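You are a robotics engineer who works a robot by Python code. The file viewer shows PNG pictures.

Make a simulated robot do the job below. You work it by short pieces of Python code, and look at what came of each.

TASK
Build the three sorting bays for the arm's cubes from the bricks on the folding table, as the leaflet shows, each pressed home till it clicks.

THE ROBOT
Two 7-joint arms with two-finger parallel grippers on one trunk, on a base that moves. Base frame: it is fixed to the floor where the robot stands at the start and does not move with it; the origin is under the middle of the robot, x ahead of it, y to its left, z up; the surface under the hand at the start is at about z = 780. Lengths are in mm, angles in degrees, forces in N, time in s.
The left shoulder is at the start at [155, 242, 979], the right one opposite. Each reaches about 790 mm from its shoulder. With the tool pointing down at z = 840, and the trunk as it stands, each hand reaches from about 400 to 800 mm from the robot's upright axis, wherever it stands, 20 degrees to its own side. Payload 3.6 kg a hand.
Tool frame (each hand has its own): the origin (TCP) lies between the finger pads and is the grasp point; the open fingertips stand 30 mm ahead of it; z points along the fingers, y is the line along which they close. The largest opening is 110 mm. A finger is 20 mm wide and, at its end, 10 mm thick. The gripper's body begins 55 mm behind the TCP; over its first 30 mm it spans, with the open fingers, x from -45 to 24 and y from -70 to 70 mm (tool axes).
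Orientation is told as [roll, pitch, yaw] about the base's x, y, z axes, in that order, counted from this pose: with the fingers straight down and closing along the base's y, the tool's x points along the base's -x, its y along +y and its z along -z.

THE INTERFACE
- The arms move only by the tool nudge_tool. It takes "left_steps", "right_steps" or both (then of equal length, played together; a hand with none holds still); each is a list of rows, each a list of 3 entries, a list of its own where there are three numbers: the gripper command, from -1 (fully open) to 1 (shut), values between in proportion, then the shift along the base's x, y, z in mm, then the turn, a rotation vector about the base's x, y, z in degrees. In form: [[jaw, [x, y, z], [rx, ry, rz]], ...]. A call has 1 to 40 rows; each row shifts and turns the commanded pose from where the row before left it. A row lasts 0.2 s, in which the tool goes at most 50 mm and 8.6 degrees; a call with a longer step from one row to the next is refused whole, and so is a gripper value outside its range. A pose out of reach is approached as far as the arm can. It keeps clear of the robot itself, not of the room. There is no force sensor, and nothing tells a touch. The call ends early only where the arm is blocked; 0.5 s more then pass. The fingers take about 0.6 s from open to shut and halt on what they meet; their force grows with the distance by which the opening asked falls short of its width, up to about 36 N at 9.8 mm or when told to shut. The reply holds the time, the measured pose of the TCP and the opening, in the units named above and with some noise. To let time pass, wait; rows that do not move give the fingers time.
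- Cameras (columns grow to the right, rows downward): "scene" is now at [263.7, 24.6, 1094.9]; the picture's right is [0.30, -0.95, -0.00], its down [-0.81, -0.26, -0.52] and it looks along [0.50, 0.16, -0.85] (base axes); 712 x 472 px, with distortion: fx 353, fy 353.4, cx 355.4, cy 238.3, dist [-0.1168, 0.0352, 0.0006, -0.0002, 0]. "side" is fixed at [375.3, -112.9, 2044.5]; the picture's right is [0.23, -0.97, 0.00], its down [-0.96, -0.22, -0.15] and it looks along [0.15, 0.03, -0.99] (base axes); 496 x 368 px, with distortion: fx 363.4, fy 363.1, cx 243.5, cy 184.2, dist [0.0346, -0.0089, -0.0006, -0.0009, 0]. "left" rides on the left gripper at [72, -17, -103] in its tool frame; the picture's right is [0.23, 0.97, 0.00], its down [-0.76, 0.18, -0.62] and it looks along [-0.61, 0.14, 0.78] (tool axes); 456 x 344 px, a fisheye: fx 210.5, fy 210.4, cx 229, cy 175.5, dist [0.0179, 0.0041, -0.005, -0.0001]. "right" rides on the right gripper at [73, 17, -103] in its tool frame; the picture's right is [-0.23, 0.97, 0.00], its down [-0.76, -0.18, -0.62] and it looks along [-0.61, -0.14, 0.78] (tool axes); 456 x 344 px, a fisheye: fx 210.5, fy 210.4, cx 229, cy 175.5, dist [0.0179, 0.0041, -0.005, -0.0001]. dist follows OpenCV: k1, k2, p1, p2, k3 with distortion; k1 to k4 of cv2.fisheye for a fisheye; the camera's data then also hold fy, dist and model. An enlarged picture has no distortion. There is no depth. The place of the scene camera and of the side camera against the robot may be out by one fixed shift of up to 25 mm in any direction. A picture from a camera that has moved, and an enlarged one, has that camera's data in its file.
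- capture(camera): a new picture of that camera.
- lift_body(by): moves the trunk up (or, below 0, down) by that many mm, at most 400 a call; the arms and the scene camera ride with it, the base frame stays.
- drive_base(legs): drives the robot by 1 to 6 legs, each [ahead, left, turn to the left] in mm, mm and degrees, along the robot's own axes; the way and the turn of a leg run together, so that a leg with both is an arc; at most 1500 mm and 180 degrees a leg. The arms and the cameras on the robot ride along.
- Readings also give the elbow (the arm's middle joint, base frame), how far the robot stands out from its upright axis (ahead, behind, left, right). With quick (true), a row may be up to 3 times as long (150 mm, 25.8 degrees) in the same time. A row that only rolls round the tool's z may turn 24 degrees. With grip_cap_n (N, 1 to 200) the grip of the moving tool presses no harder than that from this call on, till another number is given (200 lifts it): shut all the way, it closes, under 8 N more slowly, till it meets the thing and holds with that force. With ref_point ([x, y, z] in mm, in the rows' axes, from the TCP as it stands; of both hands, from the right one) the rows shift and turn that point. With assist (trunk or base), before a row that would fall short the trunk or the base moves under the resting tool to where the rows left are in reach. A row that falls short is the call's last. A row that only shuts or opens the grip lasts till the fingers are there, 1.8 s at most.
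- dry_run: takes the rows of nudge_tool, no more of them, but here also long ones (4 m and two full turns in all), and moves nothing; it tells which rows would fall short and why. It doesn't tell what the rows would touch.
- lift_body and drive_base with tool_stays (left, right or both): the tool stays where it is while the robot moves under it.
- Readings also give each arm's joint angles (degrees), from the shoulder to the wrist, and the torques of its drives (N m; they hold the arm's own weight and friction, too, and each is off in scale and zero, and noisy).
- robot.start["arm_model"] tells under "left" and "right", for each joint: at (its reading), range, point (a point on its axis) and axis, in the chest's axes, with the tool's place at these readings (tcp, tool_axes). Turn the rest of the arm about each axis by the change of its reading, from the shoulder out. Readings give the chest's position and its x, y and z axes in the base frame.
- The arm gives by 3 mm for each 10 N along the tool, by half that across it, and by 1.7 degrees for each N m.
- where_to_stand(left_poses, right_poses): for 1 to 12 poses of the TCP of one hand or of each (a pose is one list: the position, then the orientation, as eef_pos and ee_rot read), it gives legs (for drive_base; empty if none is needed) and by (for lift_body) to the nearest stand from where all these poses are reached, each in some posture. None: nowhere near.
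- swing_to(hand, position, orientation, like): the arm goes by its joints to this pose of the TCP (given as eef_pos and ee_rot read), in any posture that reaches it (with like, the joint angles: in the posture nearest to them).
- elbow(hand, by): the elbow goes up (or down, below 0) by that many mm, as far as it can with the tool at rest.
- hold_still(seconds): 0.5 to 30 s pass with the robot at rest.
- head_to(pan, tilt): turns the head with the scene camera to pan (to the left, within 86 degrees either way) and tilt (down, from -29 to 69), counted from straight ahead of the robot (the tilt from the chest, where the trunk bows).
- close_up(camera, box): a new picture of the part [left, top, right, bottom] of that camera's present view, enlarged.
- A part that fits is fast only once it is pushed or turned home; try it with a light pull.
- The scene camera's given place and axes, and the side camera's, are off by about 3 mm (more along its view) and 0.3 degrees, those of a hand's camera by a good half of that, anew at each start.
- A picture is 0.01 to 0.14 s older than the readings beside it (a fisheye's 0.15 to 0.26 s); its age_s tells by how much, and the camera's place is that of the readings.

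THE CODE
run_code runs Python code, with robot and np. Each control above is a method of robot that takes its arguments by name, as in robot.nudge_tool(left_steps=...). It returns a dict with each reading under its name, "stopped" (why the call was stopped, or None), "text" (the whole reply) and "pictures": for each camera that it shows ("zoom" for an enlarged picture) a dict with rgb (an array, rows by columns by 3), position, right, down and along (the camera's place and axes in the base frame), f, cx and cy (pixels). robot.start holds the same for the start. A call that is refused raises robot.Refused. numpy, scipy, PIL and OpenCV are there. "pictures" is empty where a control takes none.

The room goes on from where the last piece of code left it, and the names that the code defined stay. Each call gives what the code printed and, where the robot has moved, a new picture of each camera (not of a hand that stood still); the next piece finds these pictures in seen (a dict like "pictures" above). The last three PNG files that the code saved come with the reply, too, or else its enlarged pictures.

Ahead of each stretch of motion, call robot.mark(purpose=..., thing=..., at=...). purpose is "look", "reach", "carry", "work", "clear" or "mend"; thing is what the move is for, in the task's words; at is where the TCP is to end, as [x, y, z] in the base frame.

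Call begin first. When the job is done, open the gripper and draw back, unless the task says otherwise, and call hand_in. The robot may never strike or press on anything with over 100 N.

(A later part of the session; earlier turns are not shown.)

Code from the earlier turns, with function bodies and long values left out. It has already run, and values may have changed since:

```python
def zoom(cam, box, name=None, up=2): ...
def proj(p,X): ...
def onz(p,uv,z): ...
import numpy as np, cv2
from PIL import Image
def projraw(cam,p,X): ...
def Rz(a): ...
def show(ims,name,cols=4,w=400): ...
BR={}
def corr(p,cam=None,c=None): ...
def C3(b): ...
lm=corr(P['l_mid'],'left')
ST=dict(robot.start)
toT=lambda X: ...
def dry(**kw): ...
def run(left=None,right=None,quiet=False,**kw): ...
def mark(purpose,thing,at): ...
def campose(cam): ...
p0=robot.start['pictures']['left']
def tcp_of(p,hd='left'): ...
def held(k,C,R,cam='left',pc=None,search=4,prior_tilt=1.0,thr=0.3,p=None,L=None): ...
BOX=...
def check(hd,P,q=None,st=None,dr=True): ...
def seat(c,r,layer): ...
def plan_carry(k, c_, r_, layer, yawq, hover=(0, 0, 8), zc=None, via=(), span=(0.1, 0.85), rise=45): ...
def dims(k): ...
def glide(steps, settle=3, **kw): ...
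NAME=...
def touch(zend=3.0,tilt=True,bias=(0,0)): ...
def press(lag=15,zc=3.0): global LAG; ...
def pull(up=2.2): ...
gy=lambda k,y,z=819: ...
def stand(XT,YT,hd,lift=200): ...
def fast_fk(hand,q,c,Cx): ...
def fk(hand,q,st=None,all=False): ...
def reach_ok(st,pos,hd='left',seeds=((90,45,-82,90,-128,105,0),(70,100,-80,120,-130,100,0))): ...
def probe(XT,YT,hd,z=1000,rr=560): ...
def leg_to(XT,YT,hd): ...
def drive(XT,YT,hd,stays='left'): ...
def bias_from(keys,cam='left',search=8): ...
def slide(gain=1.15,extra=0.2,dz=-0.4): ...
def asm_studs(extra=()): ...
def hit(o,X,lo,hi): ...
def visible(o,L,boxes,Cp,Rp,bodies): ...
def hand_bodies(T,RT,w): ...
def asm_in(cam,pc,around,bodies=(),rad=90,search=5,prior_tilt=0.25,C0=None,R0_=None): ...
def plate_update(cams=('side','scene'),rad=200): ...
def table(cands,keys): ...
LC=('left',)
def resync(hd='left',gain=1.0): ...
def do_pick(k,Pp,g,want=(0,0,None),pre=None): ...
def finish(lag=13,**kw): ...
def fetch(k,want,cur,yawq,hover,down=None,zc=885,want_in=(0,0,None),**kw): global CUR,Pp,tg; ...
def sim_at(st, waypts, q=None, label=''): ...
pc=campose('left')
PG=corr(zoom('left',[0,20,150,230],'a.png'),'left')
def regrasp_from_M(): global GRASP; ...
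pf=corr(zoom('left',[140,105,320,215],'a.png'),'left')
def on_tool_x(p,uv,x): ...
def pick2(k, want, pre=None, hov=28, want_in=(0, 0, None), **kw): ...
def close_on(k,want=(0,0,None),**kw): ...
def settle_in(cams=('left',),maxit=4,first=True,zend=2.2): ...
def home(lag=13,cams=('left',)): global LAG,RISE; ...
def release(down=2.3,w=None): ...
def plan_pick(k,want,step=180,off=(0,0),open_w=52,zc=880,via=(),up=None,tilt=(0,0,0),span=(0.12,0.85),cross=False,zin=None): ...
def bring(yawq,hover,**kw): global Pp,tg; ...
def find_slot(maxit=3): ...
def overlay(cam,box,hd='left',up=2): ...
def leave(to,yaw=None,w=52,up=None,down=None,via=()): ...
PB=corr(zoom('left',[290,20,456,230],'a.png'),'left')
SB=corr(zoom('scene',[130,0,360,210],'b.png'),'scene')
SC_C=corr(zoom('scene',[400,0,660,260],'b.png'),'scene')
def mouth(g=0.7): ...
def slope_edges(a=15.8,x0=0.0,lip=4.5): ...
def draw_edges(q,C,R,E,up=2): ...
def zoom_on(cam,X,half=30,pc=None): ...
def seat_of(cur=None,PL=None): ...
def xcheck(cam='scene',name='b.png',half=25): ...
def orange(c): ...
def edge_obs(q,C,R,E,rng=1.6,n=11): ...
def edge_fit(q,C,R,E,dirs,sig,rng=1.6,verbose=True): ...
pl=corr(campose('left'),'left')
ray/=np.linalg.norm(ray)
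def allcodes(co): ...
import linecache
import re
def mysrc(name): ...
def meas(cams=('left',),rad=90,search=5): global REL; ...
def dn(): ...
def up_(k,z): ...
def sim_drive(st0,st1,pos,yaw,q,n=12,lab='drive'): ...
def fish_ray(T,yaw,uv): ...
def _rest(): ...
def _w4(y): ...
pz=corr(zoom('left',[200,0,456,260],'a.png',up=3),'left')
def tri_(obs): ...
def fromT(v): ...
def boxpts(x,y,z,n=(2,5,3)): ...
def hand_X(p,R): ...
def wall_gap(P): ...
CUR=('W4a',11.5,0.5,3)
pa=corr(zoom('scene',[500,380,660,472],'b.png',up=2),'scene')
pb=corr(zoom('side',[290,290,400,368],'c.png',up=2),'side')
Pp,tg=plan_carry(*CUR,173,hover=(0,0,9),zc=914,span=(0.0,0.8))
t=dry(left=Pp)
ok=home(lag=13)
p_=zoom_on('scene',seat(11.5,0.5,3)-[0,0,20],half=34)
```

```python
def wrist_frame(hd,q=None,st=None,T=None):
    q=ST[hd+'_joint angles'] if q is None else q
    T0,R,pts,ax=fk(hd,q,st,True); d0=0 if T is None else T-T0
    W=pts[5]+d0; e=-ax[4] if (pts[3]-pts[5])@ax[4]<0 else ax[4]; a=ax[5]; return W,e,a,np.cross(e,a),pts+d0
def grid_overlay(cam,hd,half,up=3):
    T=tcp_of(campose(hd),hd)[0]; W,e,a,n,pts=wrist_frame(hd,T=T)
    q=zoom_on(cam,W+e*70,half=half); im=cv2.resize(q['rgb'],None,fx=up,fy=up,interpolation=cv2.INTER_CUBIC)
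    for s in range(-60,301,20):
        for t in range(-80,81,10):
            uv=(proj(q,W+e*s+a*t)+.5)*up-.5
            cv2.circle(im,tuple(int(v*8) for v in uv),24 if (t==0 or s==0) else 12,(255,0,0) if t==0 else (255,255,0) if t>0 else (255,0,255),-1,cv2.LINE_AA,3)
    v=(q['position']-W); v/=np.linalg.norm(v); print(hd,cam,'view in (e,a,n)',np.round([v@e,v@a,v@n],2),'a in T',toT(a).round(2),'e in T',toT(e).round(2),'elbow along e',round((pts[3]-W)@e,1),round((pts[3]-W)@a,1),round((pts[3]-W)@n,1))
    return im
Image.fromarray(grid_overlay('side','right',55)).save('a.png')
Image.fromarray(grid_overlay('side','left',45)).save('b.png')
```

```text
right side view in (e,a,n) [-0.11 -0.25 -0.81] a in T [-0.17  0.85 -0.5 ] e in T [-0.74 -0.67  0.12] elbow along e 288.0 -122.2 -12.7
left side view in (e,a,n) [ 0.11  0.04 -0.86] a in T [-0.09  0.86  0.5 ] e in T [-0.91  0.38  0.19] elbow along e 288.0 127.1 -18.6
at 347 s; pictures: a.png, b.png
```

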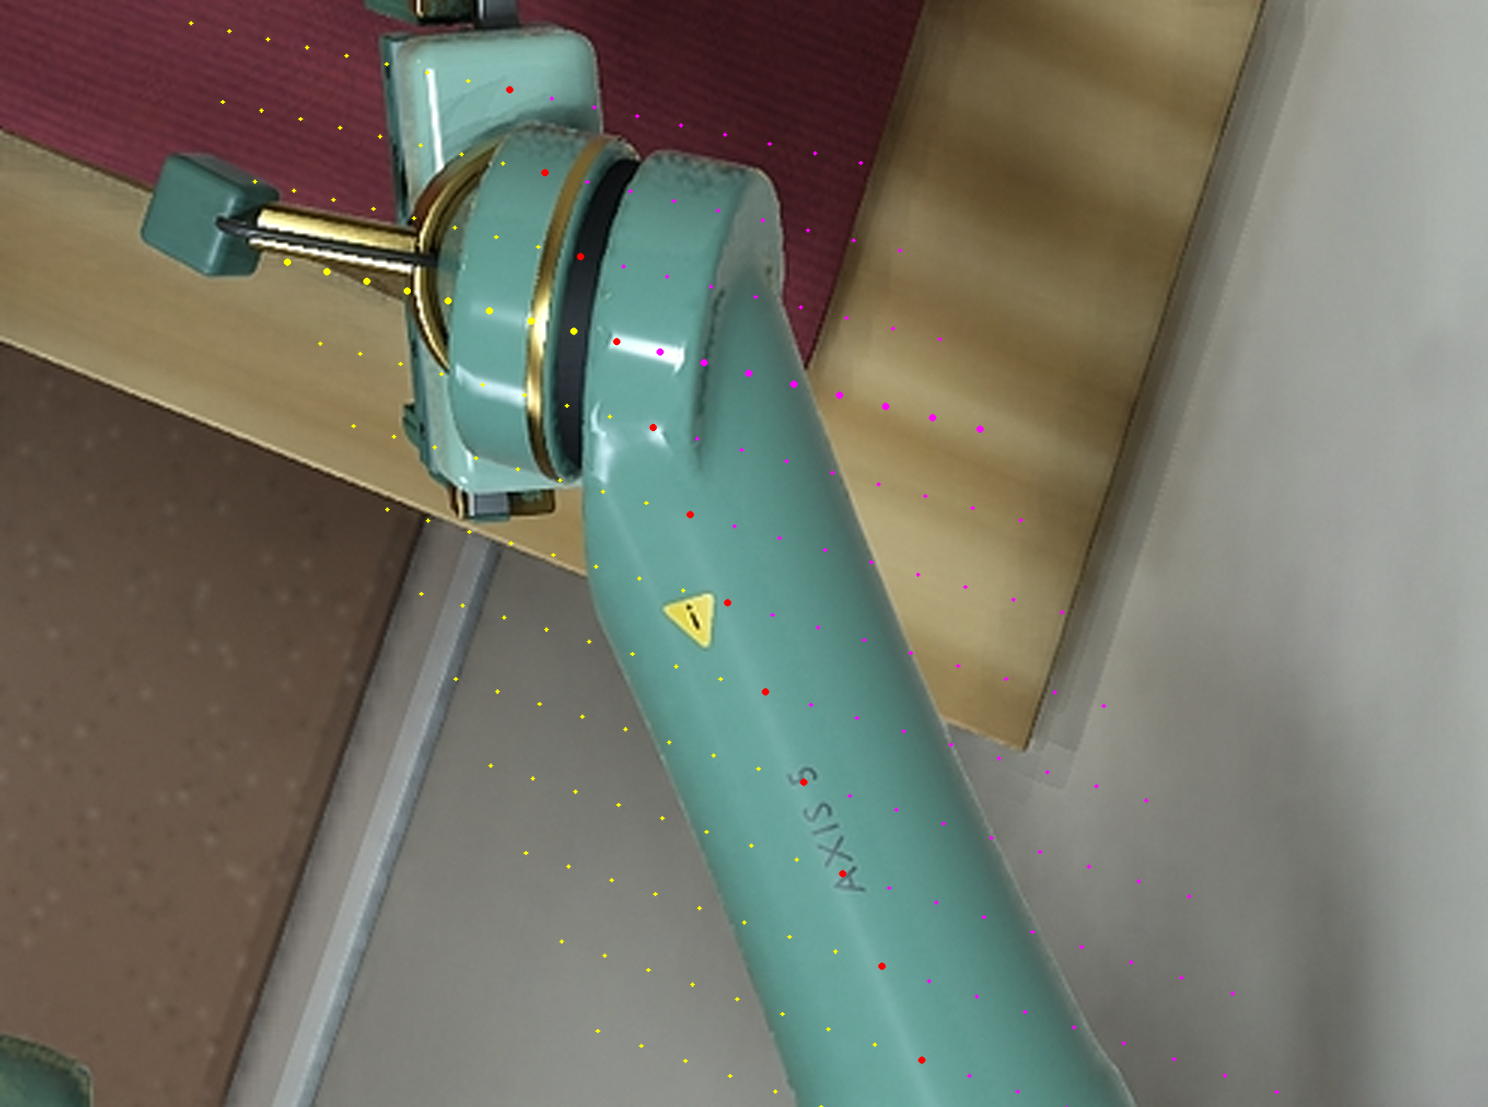

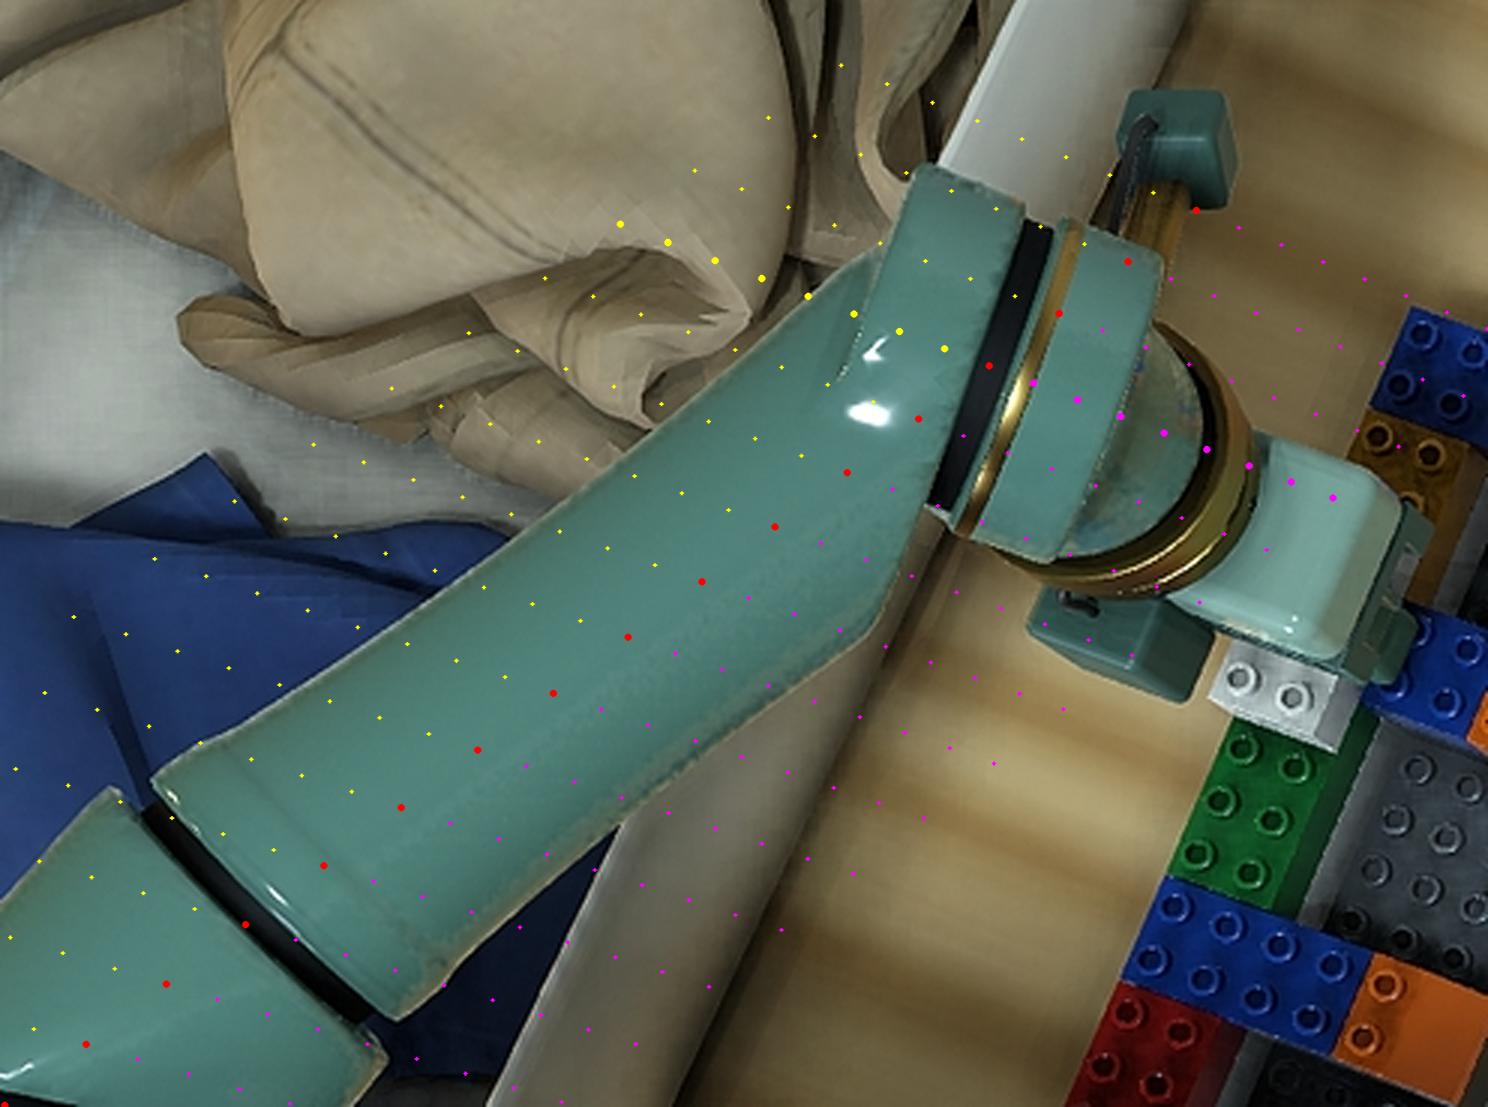

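```python
for n_,v in list(globals().items()):
    if isinstance(v,dict) and 'rgb' in v and 'position' in v:
        print(n_,v.get('cam'),toT(v['position']).round(),toT(v['along']).round(2),round(v['f']),v['rgb'].shape[:2])
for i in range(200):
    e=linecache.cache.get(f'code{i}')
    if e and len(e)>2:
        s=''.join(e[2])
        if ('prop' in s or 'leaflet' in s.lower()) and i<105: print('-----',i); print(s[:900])
import os; print(sorted(os.listdir('.'))[-10:], len(os.listdir('.')))
Image.fromarray(pz['rgb'][290:420,290:420]).resize((1040,1040),Image.BICUBIC).save('a.png')
```

```text
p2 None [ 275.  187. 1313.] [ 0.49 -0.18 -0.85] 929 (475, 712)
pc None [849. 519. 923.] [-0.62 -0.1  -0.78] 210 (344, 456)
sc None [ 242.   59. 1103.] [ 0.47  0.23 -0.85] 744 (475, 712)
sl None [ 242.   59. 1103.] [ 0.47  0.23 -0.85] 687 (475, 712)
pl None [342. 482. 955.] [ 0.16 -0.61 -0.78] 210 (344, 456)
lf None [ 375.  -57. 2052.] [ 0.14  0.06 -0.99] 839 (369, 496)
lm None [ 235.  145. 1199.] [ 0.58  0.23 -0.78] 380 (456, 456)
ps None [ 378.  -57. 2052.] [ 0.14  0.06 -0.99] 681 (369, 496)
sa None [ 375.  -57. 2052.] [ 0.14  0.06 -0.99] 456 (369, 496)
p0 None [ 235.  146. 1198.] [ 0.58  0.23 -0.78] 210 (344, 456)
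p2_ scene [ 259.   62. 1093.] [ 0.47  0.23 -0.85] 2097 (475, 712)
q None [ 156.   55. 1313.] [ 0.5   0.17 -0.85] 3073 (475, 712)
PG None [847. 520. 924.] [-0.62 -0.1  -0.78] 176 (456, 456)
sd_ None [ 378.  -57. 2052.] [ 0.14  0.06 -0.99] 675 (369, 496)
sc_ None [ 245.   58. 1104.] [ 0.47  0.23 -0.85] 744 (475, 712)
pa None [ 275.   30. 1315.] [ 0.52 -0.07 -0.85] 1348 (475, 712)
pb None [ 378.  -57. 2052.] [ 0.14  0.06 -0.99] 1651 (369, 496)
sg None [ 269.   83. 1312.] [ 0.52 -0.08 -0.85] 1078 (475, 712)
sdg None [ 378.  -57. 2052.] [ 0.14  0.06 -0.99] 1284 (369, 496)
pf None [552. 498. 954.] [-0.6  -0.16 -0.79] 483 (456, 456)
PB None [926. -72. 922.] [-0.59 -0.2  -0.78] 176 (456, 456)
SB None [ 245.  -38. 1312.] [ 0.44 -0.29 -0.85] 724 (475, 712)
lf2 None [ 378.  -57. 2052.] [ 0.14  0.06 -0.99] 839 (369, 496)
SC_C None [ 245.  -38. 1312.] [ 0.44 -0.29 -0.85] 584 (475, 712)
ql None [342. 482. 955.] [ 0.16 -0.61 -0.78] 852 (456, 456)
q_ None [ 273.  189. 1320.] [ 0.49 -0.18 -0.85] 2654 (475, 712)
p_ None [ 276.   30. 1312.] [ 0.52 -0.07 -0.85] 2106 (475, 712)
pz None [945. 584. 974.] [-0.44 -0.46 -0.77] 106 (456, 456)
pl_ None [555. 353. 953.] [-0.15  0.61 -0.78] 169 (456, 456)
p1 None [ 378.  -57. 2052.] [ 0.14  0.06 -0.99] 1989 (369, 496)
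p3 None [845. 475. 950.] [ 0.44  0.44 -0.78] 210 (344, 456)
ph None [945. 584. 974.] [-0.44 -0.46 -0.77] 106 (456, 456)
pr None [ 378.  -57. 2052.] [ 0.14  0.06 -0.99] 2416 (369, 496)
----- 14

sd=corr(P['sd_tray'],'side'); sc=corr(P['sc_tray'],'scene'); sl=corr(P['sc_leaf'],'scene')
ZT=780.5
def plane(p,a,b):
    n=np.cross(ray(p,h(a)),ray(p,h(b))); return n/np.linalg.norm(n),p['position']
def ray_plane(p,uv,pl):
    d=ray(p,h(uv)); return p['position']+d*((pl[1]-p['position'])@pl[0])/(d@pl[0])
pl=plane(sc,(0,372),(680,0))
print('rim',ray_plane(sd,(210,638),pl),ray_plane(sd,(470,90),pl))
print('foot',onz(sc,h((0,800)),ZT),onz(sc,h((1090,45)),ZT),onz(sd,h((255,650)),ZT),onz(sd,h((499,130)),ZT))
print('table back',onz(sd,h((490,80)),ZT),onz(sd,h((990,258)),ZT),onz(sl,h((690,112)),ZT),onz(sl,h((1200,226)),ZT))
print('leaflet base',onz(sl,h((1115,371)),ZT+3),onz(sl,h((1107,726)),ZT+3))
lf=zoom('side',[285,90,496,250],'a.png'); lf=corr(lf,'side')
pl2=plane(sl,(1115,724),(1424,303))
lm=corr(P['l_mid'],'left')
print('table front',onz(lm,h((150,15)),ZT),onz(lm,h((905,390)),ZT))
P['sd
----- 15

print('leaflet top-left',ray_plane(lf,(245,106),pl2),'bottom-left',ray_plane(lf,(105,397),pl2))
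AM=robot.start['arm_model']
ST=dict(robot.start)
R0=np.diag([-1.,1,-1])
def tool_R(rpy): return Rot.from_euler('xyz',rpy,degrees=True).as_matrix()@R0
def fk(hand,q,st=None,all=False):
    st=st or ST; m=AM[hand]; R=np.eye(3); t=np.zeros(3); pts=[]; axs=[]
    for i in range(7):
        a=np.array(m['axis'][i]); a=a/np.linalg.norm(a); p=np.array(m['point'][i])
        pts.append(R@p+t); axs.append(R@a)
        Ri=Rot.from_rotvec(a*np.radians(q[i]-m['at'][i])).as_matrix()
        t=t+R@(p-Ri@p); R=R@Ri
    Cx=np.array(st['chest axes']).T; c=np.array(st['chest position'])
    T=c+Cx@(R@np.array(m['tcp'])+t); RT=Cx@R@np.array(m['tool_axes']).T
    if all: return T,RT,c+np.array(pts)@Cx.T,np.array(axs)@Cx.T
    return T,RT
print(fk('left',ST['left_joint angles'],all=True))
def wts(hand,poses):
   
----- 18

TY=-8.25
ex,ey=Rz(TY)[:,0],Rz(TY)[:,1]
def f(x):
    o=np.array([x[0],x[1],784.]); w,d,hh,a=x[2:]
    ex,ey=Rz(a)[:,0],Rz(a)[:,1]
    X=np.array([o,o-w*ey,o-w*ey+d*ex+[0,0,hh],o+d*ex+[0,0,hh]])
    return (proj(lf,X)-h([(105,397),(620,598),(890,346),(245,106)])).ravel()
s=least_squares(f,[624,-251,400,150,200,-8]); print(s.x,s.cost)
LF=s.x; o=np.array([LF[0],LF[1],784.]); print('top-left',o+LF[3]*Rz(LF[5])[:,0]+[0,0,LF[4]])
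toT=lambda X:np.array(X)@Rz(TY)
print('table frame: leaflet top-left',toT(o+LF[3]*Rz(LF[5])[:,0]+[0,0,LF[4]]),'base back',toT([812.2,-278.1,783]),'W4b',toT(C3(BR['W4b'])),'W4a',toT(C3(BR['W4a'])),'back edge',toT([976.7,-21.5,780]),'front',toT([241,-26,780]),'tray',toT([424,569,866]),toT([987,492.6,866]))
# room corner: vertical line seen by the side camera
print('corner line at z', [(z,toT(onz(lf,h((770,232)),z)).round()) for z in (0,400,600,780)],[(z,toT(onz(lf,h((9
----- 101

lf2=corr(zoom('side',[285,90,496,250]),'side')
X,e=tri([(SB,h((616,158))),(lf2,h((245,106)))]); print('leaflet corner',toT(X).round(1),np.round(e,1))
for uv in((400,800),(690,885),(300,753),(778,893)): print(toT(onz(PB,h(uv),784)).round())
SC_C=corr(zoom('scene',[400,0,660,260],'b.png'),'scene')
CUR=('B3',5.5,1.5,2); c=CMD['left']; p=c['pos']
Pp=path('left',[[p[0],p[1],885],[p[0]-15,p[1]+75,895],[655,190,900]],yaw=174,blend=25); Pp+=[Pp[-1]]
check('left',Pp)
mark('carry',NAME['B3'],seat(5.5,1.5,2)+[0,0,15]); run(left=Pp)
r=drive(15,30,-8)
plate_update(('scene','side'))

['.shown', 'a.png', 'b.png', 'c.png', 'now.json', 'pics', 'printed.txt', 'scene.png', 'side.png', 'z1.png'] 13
at 347 s; pictures: a.png
```

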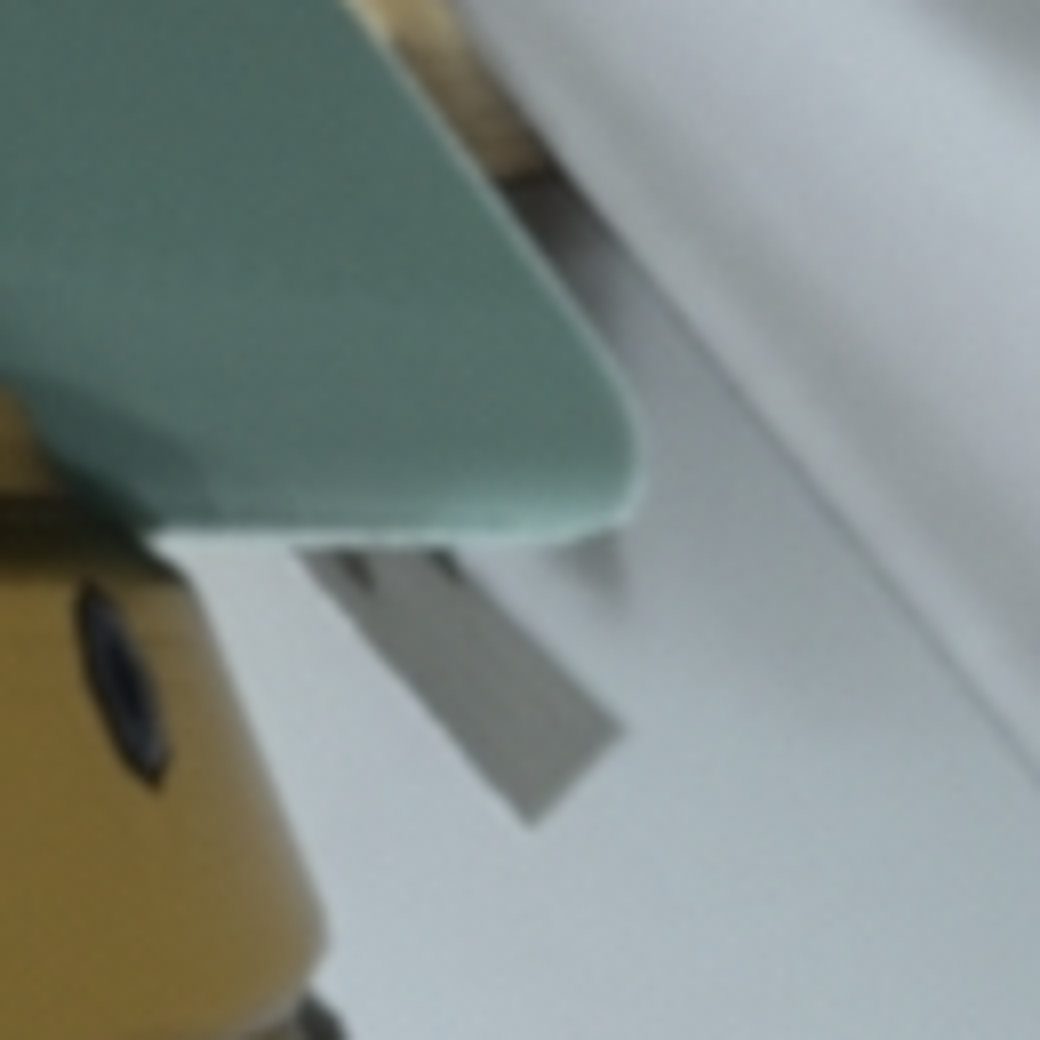

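```python
Image.fromarray(PB['rgb']).resize((1368,1368),Image.LANCZOS).save('a.png')
Image.fromarray(SB['rgb']).resize((1424,950),Image.LANCZOS).save('b.png')
Image.fromarray(SC_C['rgb']).resize((1424,950),Image.LANCZOS).save('c.png')
```

```text
at 347 s; pictures: a.png, b.png, c.png
```

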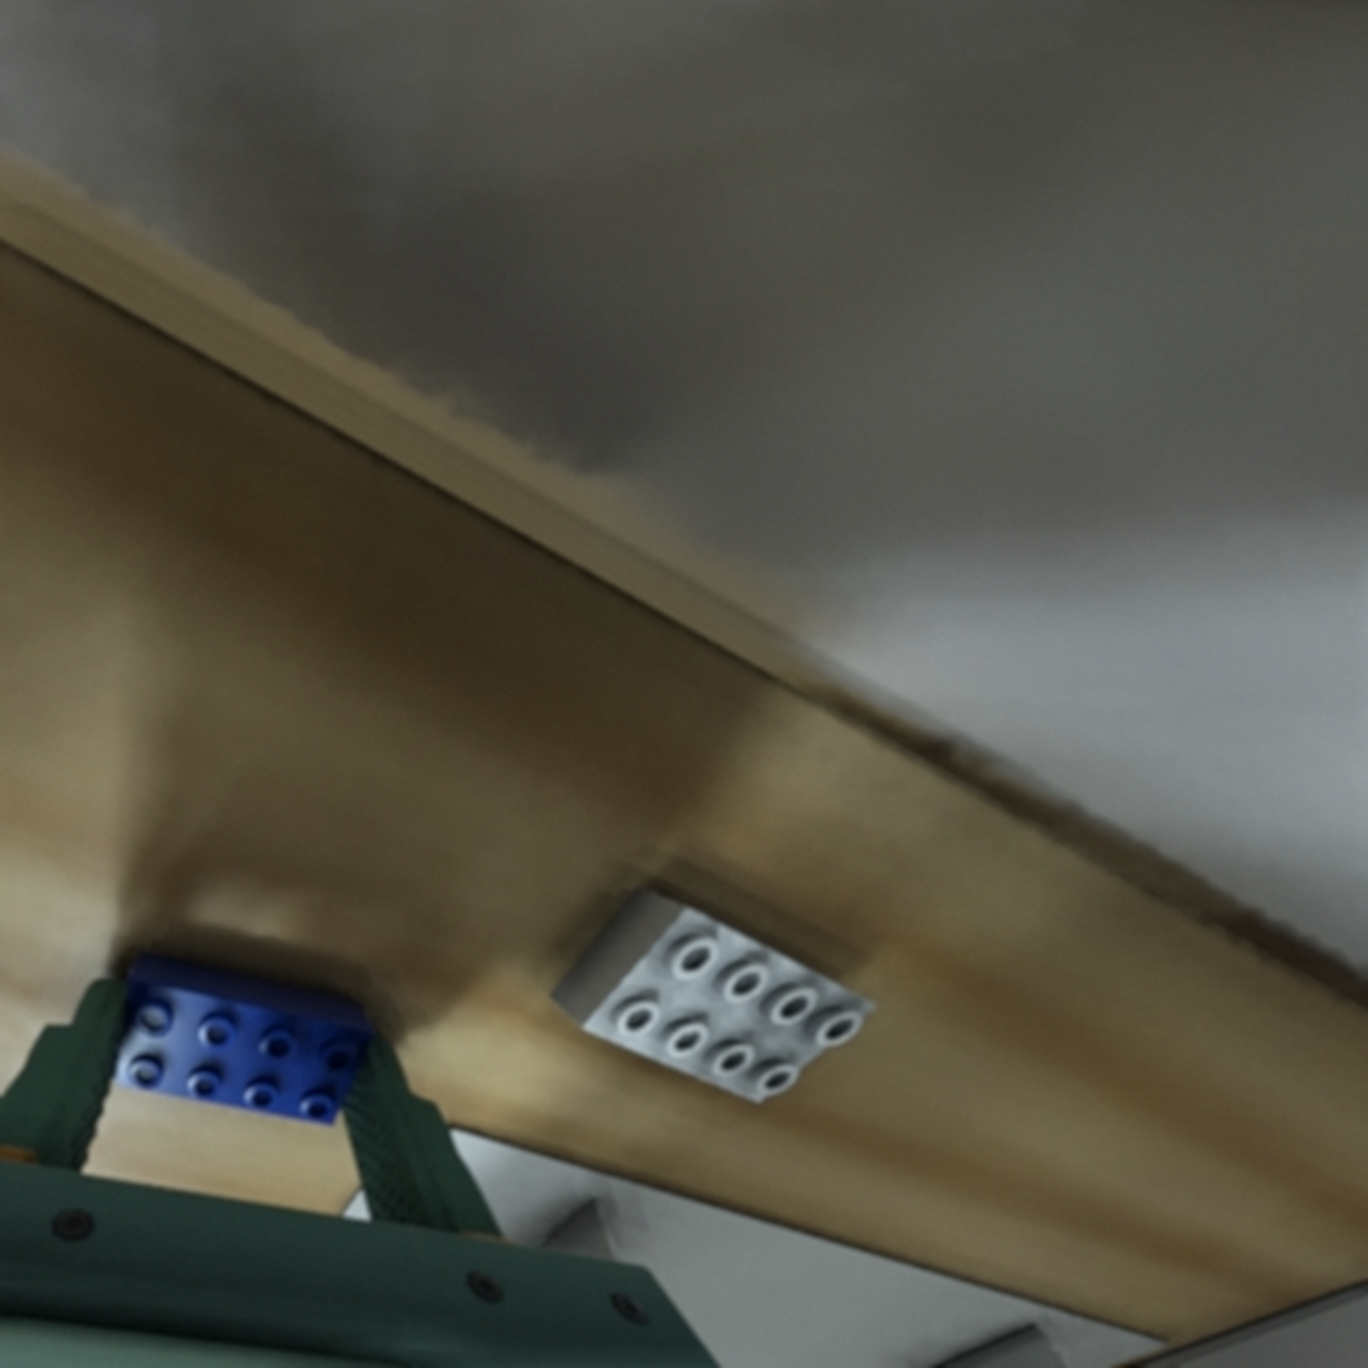

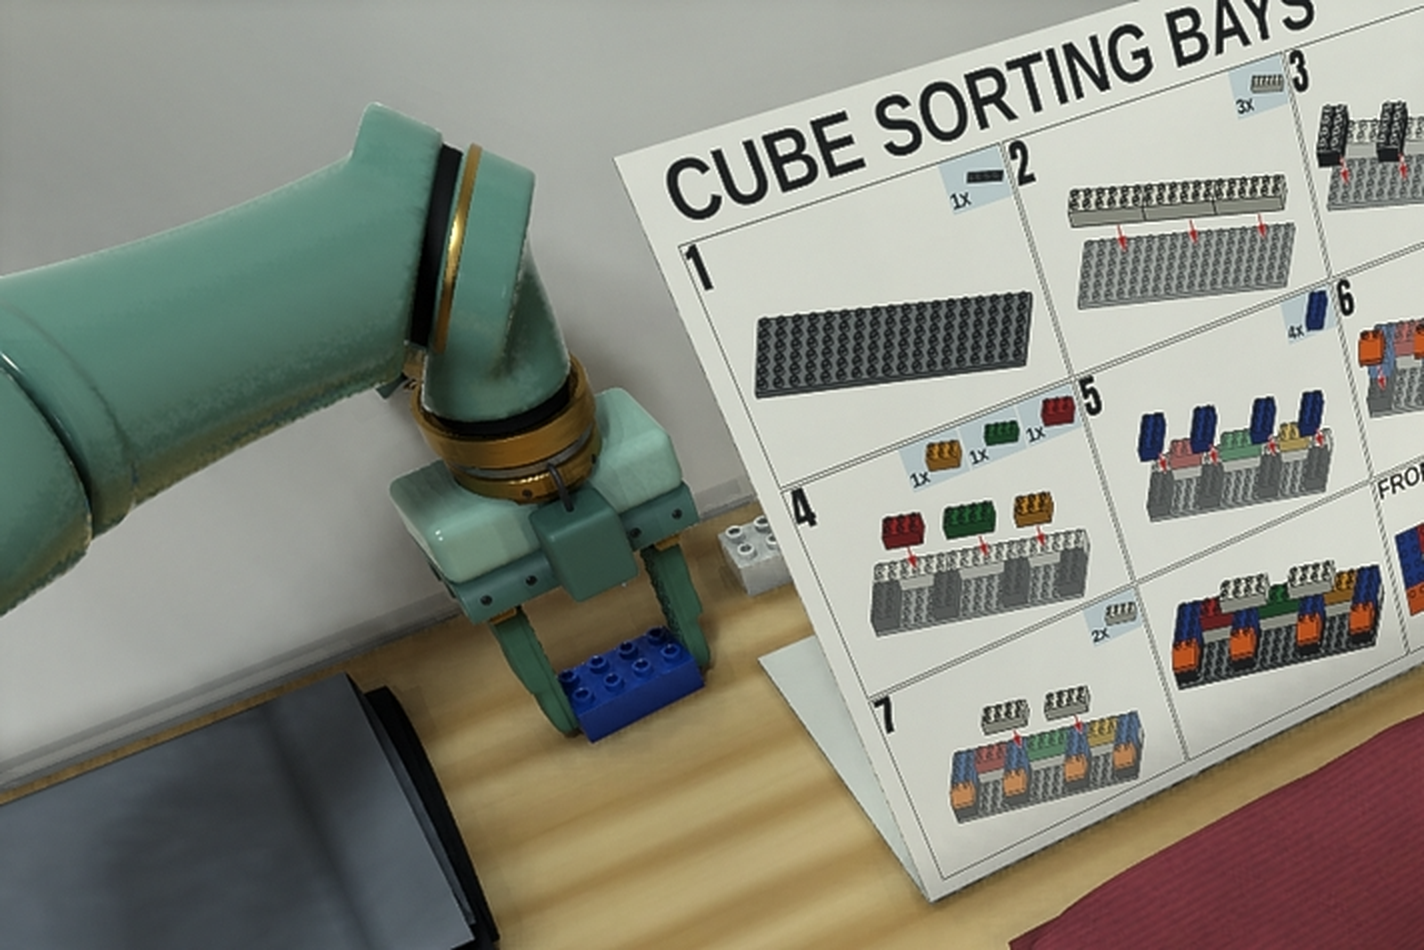

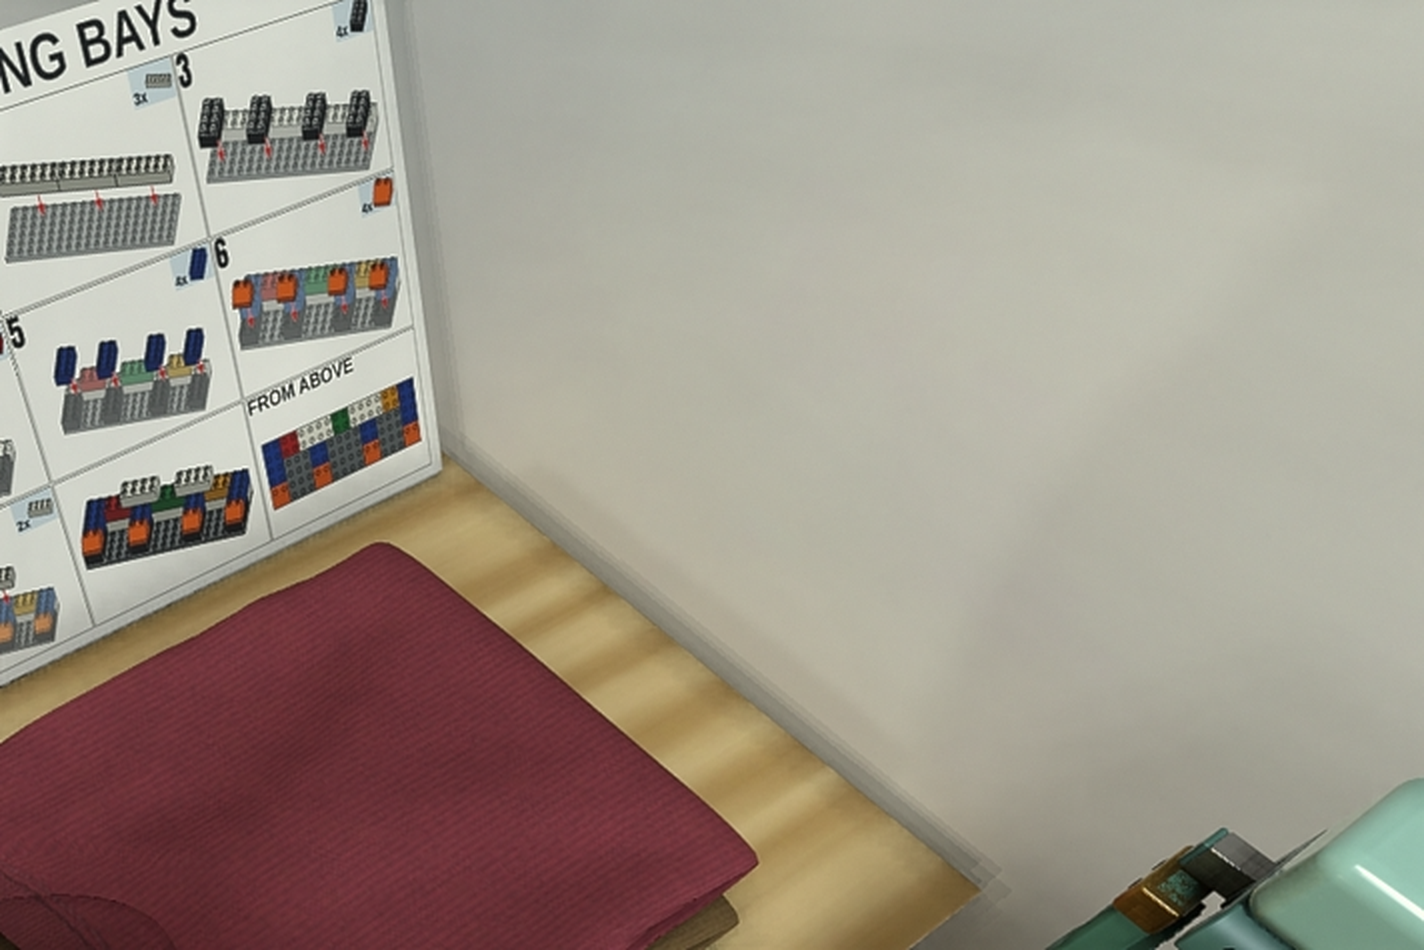

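```python
for nm,uv in (('prop foot',(598,1200)),('prop2 foot',(1033,1327)),('base corner',(452,1130)),('base far',(1168,1340))): print(nm,toT(onz(PB,np.array(uv)/3.,784)).round())
for uv in ((10,248),(400,470),(780,682),(1100,855),(1360,1005)): print('table edge',toT(onz(PB,np.array(uv)/3.,780.5)).round(1))
Kc=fromT([806,-161,1046]); B0=fromT([652,-160,784]); nb=np.cross(Kc-B0,fromT([0,1,0])); nb/=np.linalg.norm(nb)
for nm,uv in (('prop top',(372,595)),('prop2 top',(462,585)),('corner',(532,830)),('corner2',(628,732))):
    d=ray(pz,np.array(uv)/8.+290-0.44); X=pz['position']+d*((B0-pz['position'])@nb)/(d@nb); print(nm,toT(X).round())
for z,p_,uvs in ((780.5,SB,((0,803),(345,660),(715,518))),):
    for uv in uvs: print('edge (scene)',toT(onz(p_,np.array(uv)/2.,z)).round(1))
pe=corr(zoom('side',[140,20,460,160],'a.png',up=3),'side')
C_,R_,p_,d_,rms_,sd_=held('W4b',C3(BR['W4b']),Rz(BR['W4b']['yaw']),cam='left',p={**PB,'cam':'left'} if False else None,pc=None) if False else (None,)*6
print(toT(C3(BR['W4b'])))
```

```text
prop foot [ 834. -245.  784.]
prop2 foot [ 832. -501.  784.]
base corner [ 845. -175.  784.]
base far [ 846. -575.  784.]
table edge [965.2 -22.5 780.5]
table edge [965.3 -87.4 780.5]
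table edge [ 965.9 -174.8  780.5]
table edge [ 967.3 -277.2  780.5]
table edge [ 967.5 -397.   780.5]
prop top [ 772. -252.  988.]
prop2 top [ 772. -517.  988.]
corner [ 806. -168. 1046.]
corner2 [ 806. -591. 1046.]
edge (scene) [960.5 185.9 780.5]
edge (scene) [968.2  18.3 780.5]
edge (scene) [ 968.6 -187.8  780.5]
[ 911.22772013 -206.16007705  804.63006185]
at 347 s; pictures: a.png
```

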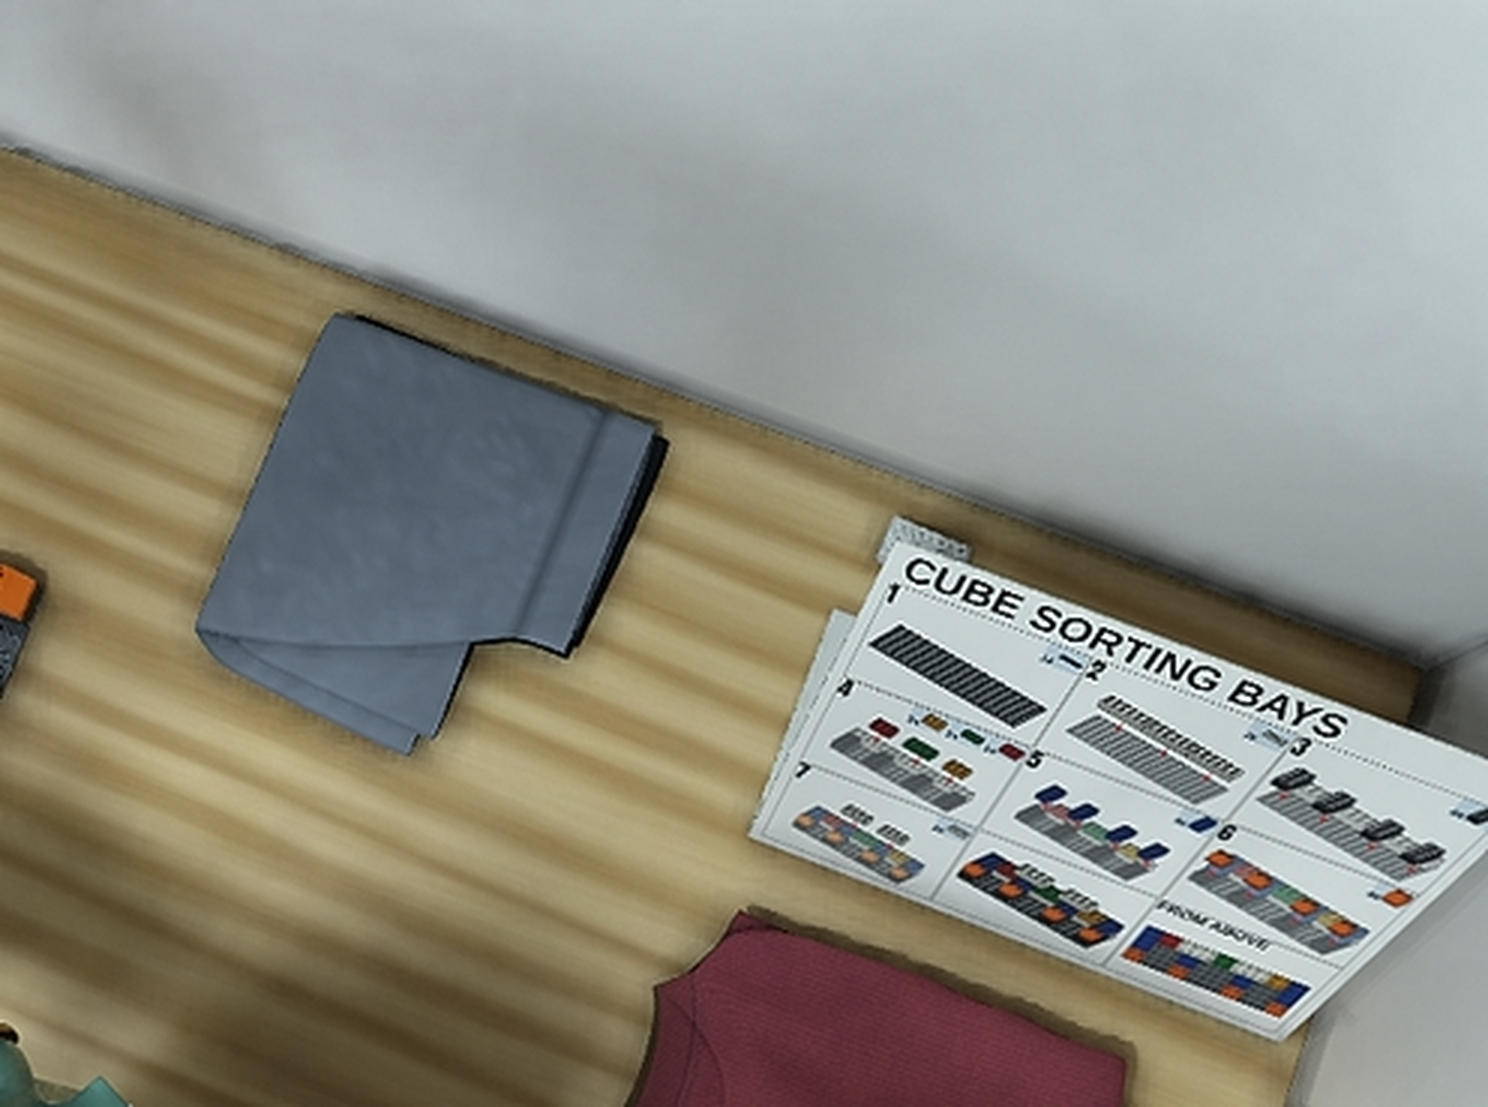

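```python
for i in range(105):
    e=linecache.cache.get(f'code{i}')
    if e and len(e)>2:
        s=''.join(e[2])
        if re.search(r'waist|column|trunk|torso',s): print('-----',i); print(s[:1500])
pl2_=campose('left'); pr2_=campose('right')
show([pl2_['rgb'],pr2_['rgb']],'a.png',cols=2,w=700)
```

```text
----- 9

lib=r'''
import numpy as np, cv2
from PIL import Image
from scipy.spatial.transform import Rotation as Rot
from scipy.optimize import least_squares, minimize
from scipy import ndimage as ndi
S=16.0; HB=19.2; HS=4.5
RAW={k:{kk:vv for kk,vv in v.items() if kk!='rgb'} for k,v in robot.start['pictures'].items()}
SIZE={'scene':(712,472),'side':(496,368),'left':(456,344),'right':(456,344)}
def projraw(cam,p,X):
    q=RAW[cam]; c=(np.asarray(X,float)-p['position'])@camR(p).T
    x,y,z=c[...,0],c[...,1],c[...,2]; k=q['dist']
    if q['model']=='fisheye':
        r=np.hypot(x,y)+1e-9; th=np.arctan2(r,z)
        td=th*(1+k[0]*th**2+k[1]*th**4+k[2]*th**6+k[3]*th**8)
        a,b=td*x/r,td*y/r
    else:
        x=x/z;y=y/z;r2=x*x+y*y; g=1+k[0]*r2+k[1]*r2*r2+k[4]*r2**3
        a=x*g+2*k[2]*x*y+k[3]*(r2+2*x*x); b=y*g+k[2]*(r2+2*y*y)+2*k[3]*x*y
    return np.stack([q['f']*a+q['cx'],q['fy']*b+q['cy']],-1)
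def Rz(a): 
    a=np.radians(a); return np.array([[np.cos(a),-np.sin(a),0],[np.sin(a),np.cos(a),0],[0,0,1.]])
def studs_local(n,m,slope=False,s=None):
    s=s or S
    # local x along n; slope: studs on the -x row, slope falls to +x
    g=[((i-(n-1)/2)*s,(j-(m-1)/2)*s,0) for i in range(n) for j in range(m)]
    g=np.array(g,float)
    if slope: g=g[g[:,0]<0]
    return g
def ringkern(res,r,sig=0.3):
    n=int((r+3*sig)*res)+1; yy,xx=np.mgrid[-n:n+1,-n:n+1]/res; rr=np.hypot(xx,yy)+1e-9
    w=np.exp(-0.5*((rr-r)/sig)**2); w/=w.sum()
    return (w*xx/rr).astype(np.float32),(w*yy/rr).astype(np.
at 347 s; pictures: a.png
```

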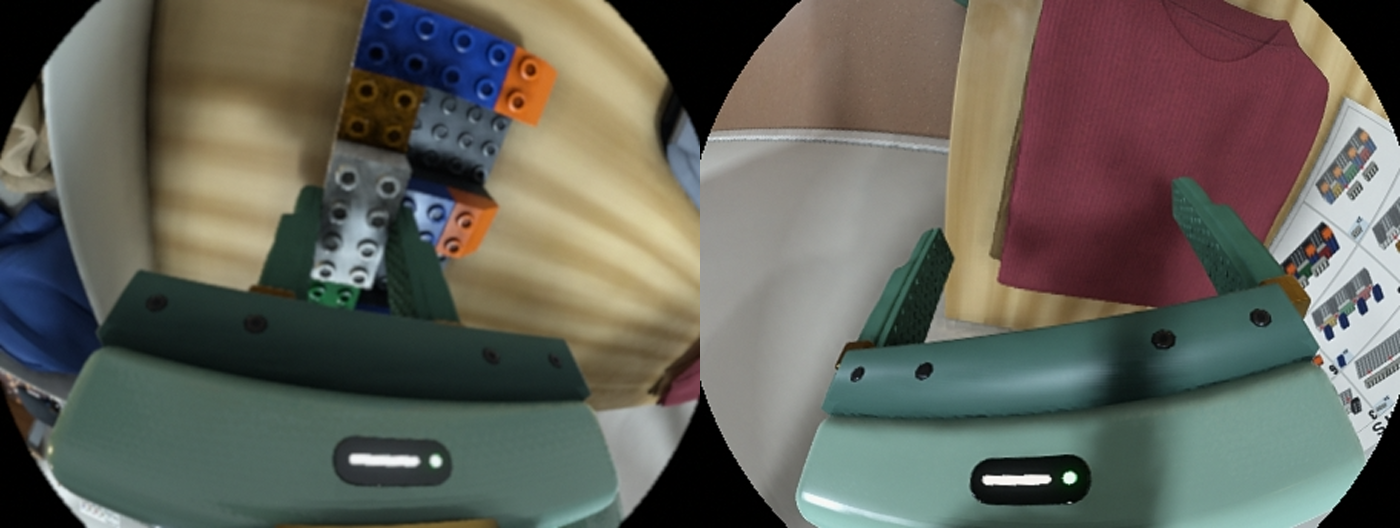

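```python
pw=corr(zoom('left',[250,150,456,344],'a.png',up=2),'left')
pw2=corr(zoom('right',[60,0,260,120],'b.png',up=2),'right')
show([lm['rgb'],p0['rgb'],pf['rgb'],PG['rgb'],pc['rgb'],pl['rgb']],'c.png',cols=3,w=460)
```

```text
at 347 s; pictures: a.png, b.png, c.png
```

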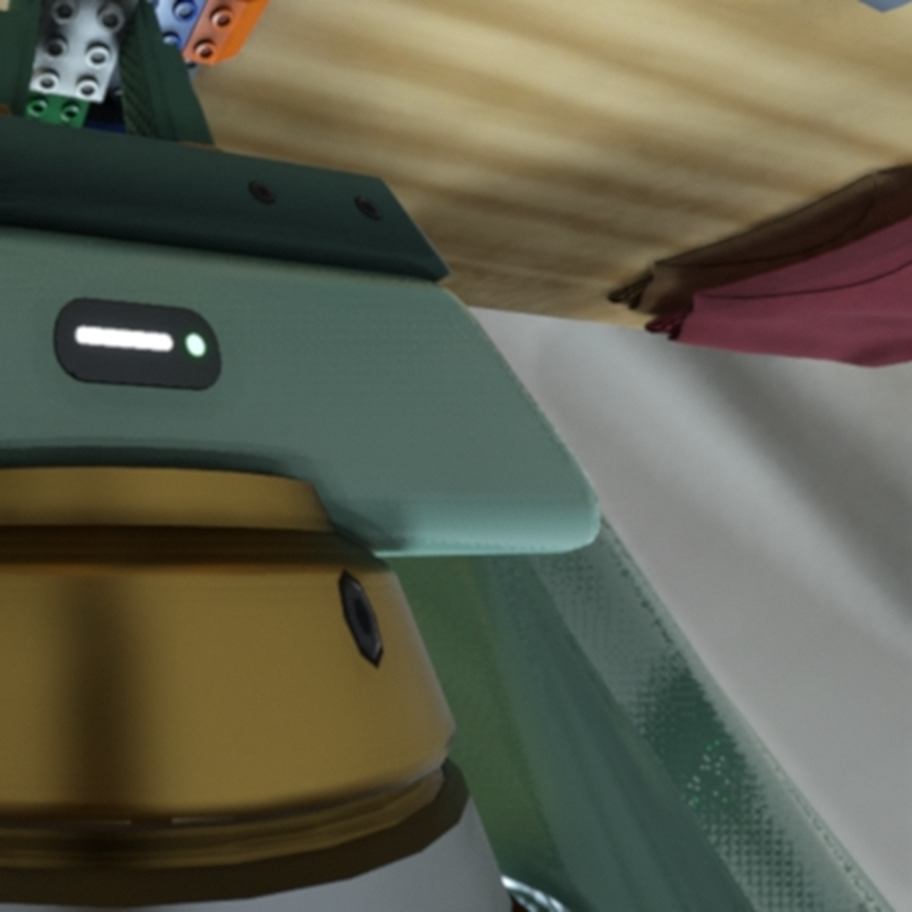

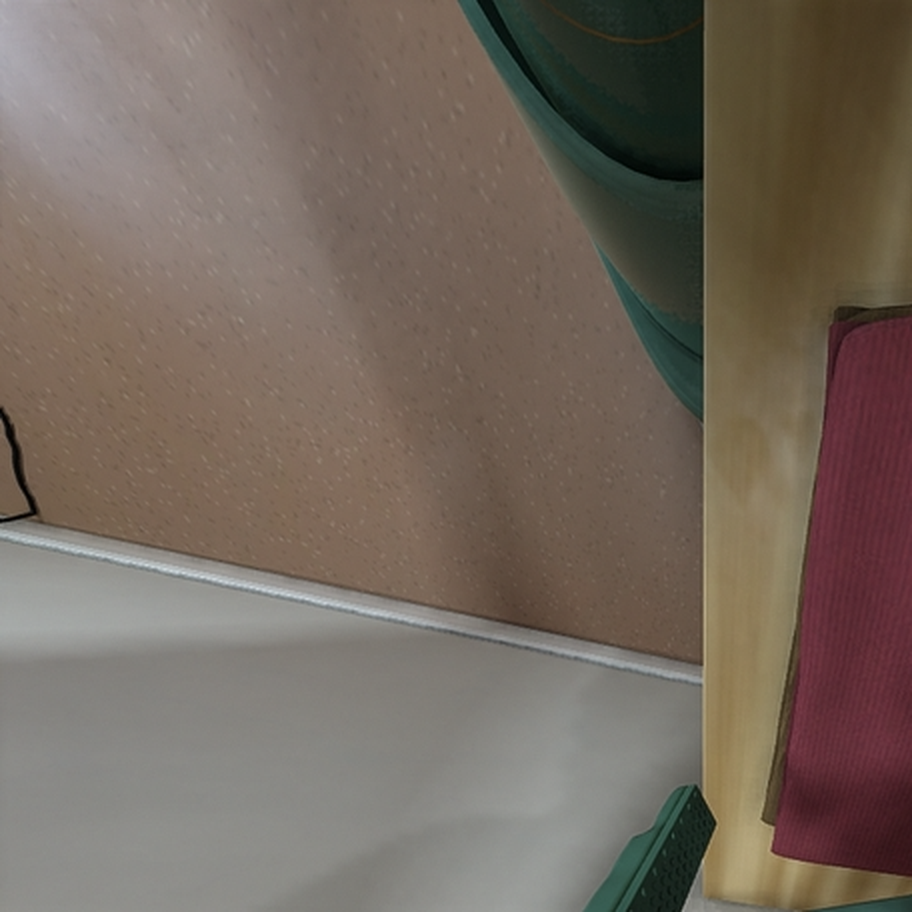

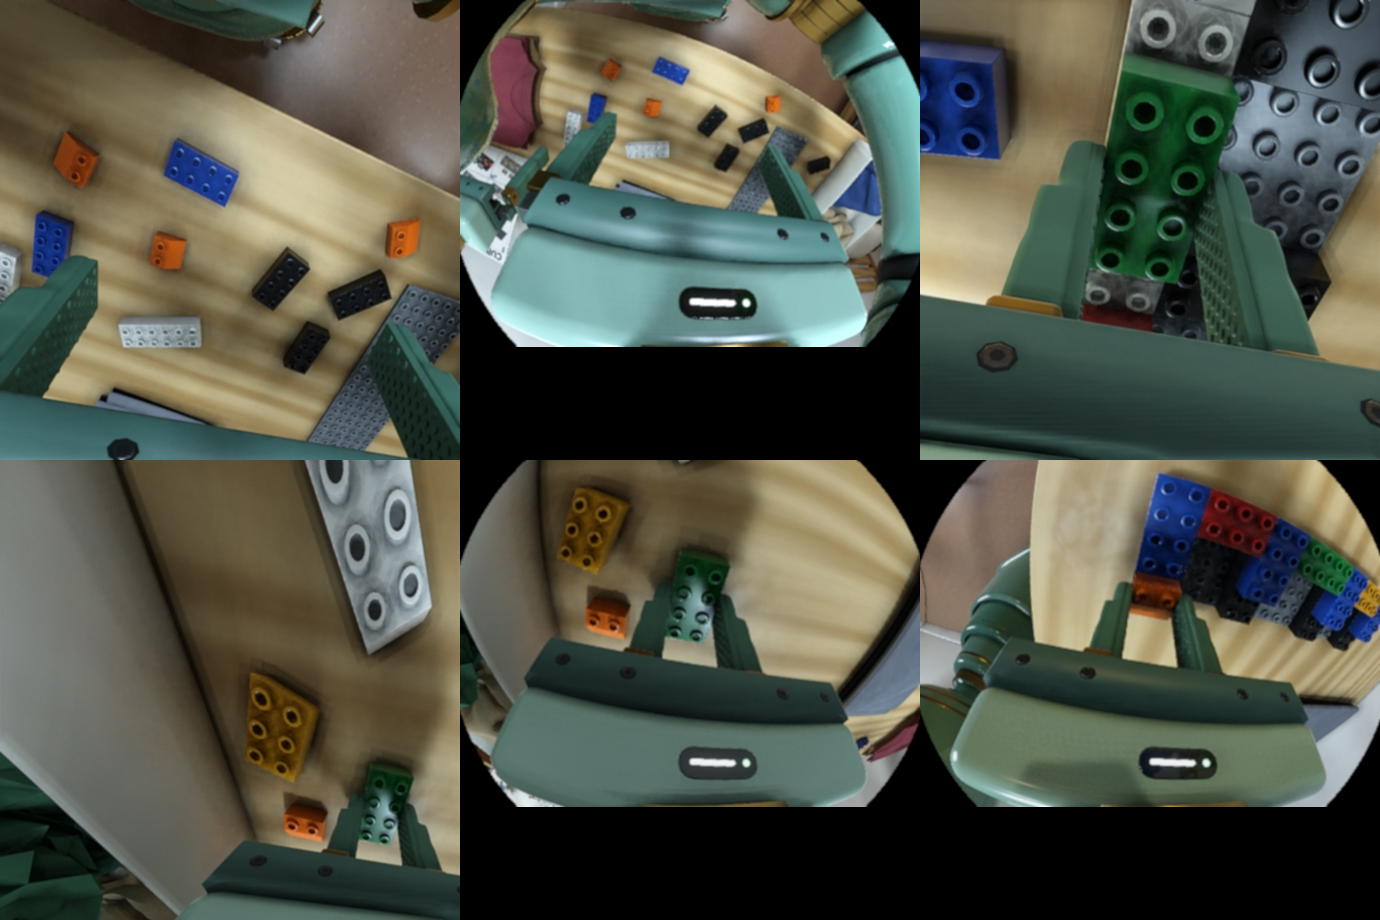

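```python
o_=np.array([17.0,27.8,0]); Rb_=Rz(-7)
xs=np.arange(-350,351,1.0); zs=np.arange(1150,99,-1.0); XX,ZZ=np.meshgrid(xs,zs)
Pw_=o_+np.stack([XX,0*XX,ZZ],-1)@Rb_.T
uv=projraw('left',pl,Pw_).astype(np.float32)
im=cv2.remap(pl['rgb'],uv[...,0],uv[...,1],cv2.INTER_CUBIC)
for z in range(200,1101,100): cv2.line(im,(0,int(1150-z)),(700,int(1150-z)),(255,255,0),1); cv2.putText(im,str(z),(2,int(1150-z)-3),0,0.5,(255,255,0))
for x in range(-300,301,100): cv2.line(im,(x+350,0),(x+350,1050),(255,0,0) if x==0 else (255,255,0),1)
Image.fromarray(im).save('a.png')
```

```text
at 347 s; pictures: a.png
```

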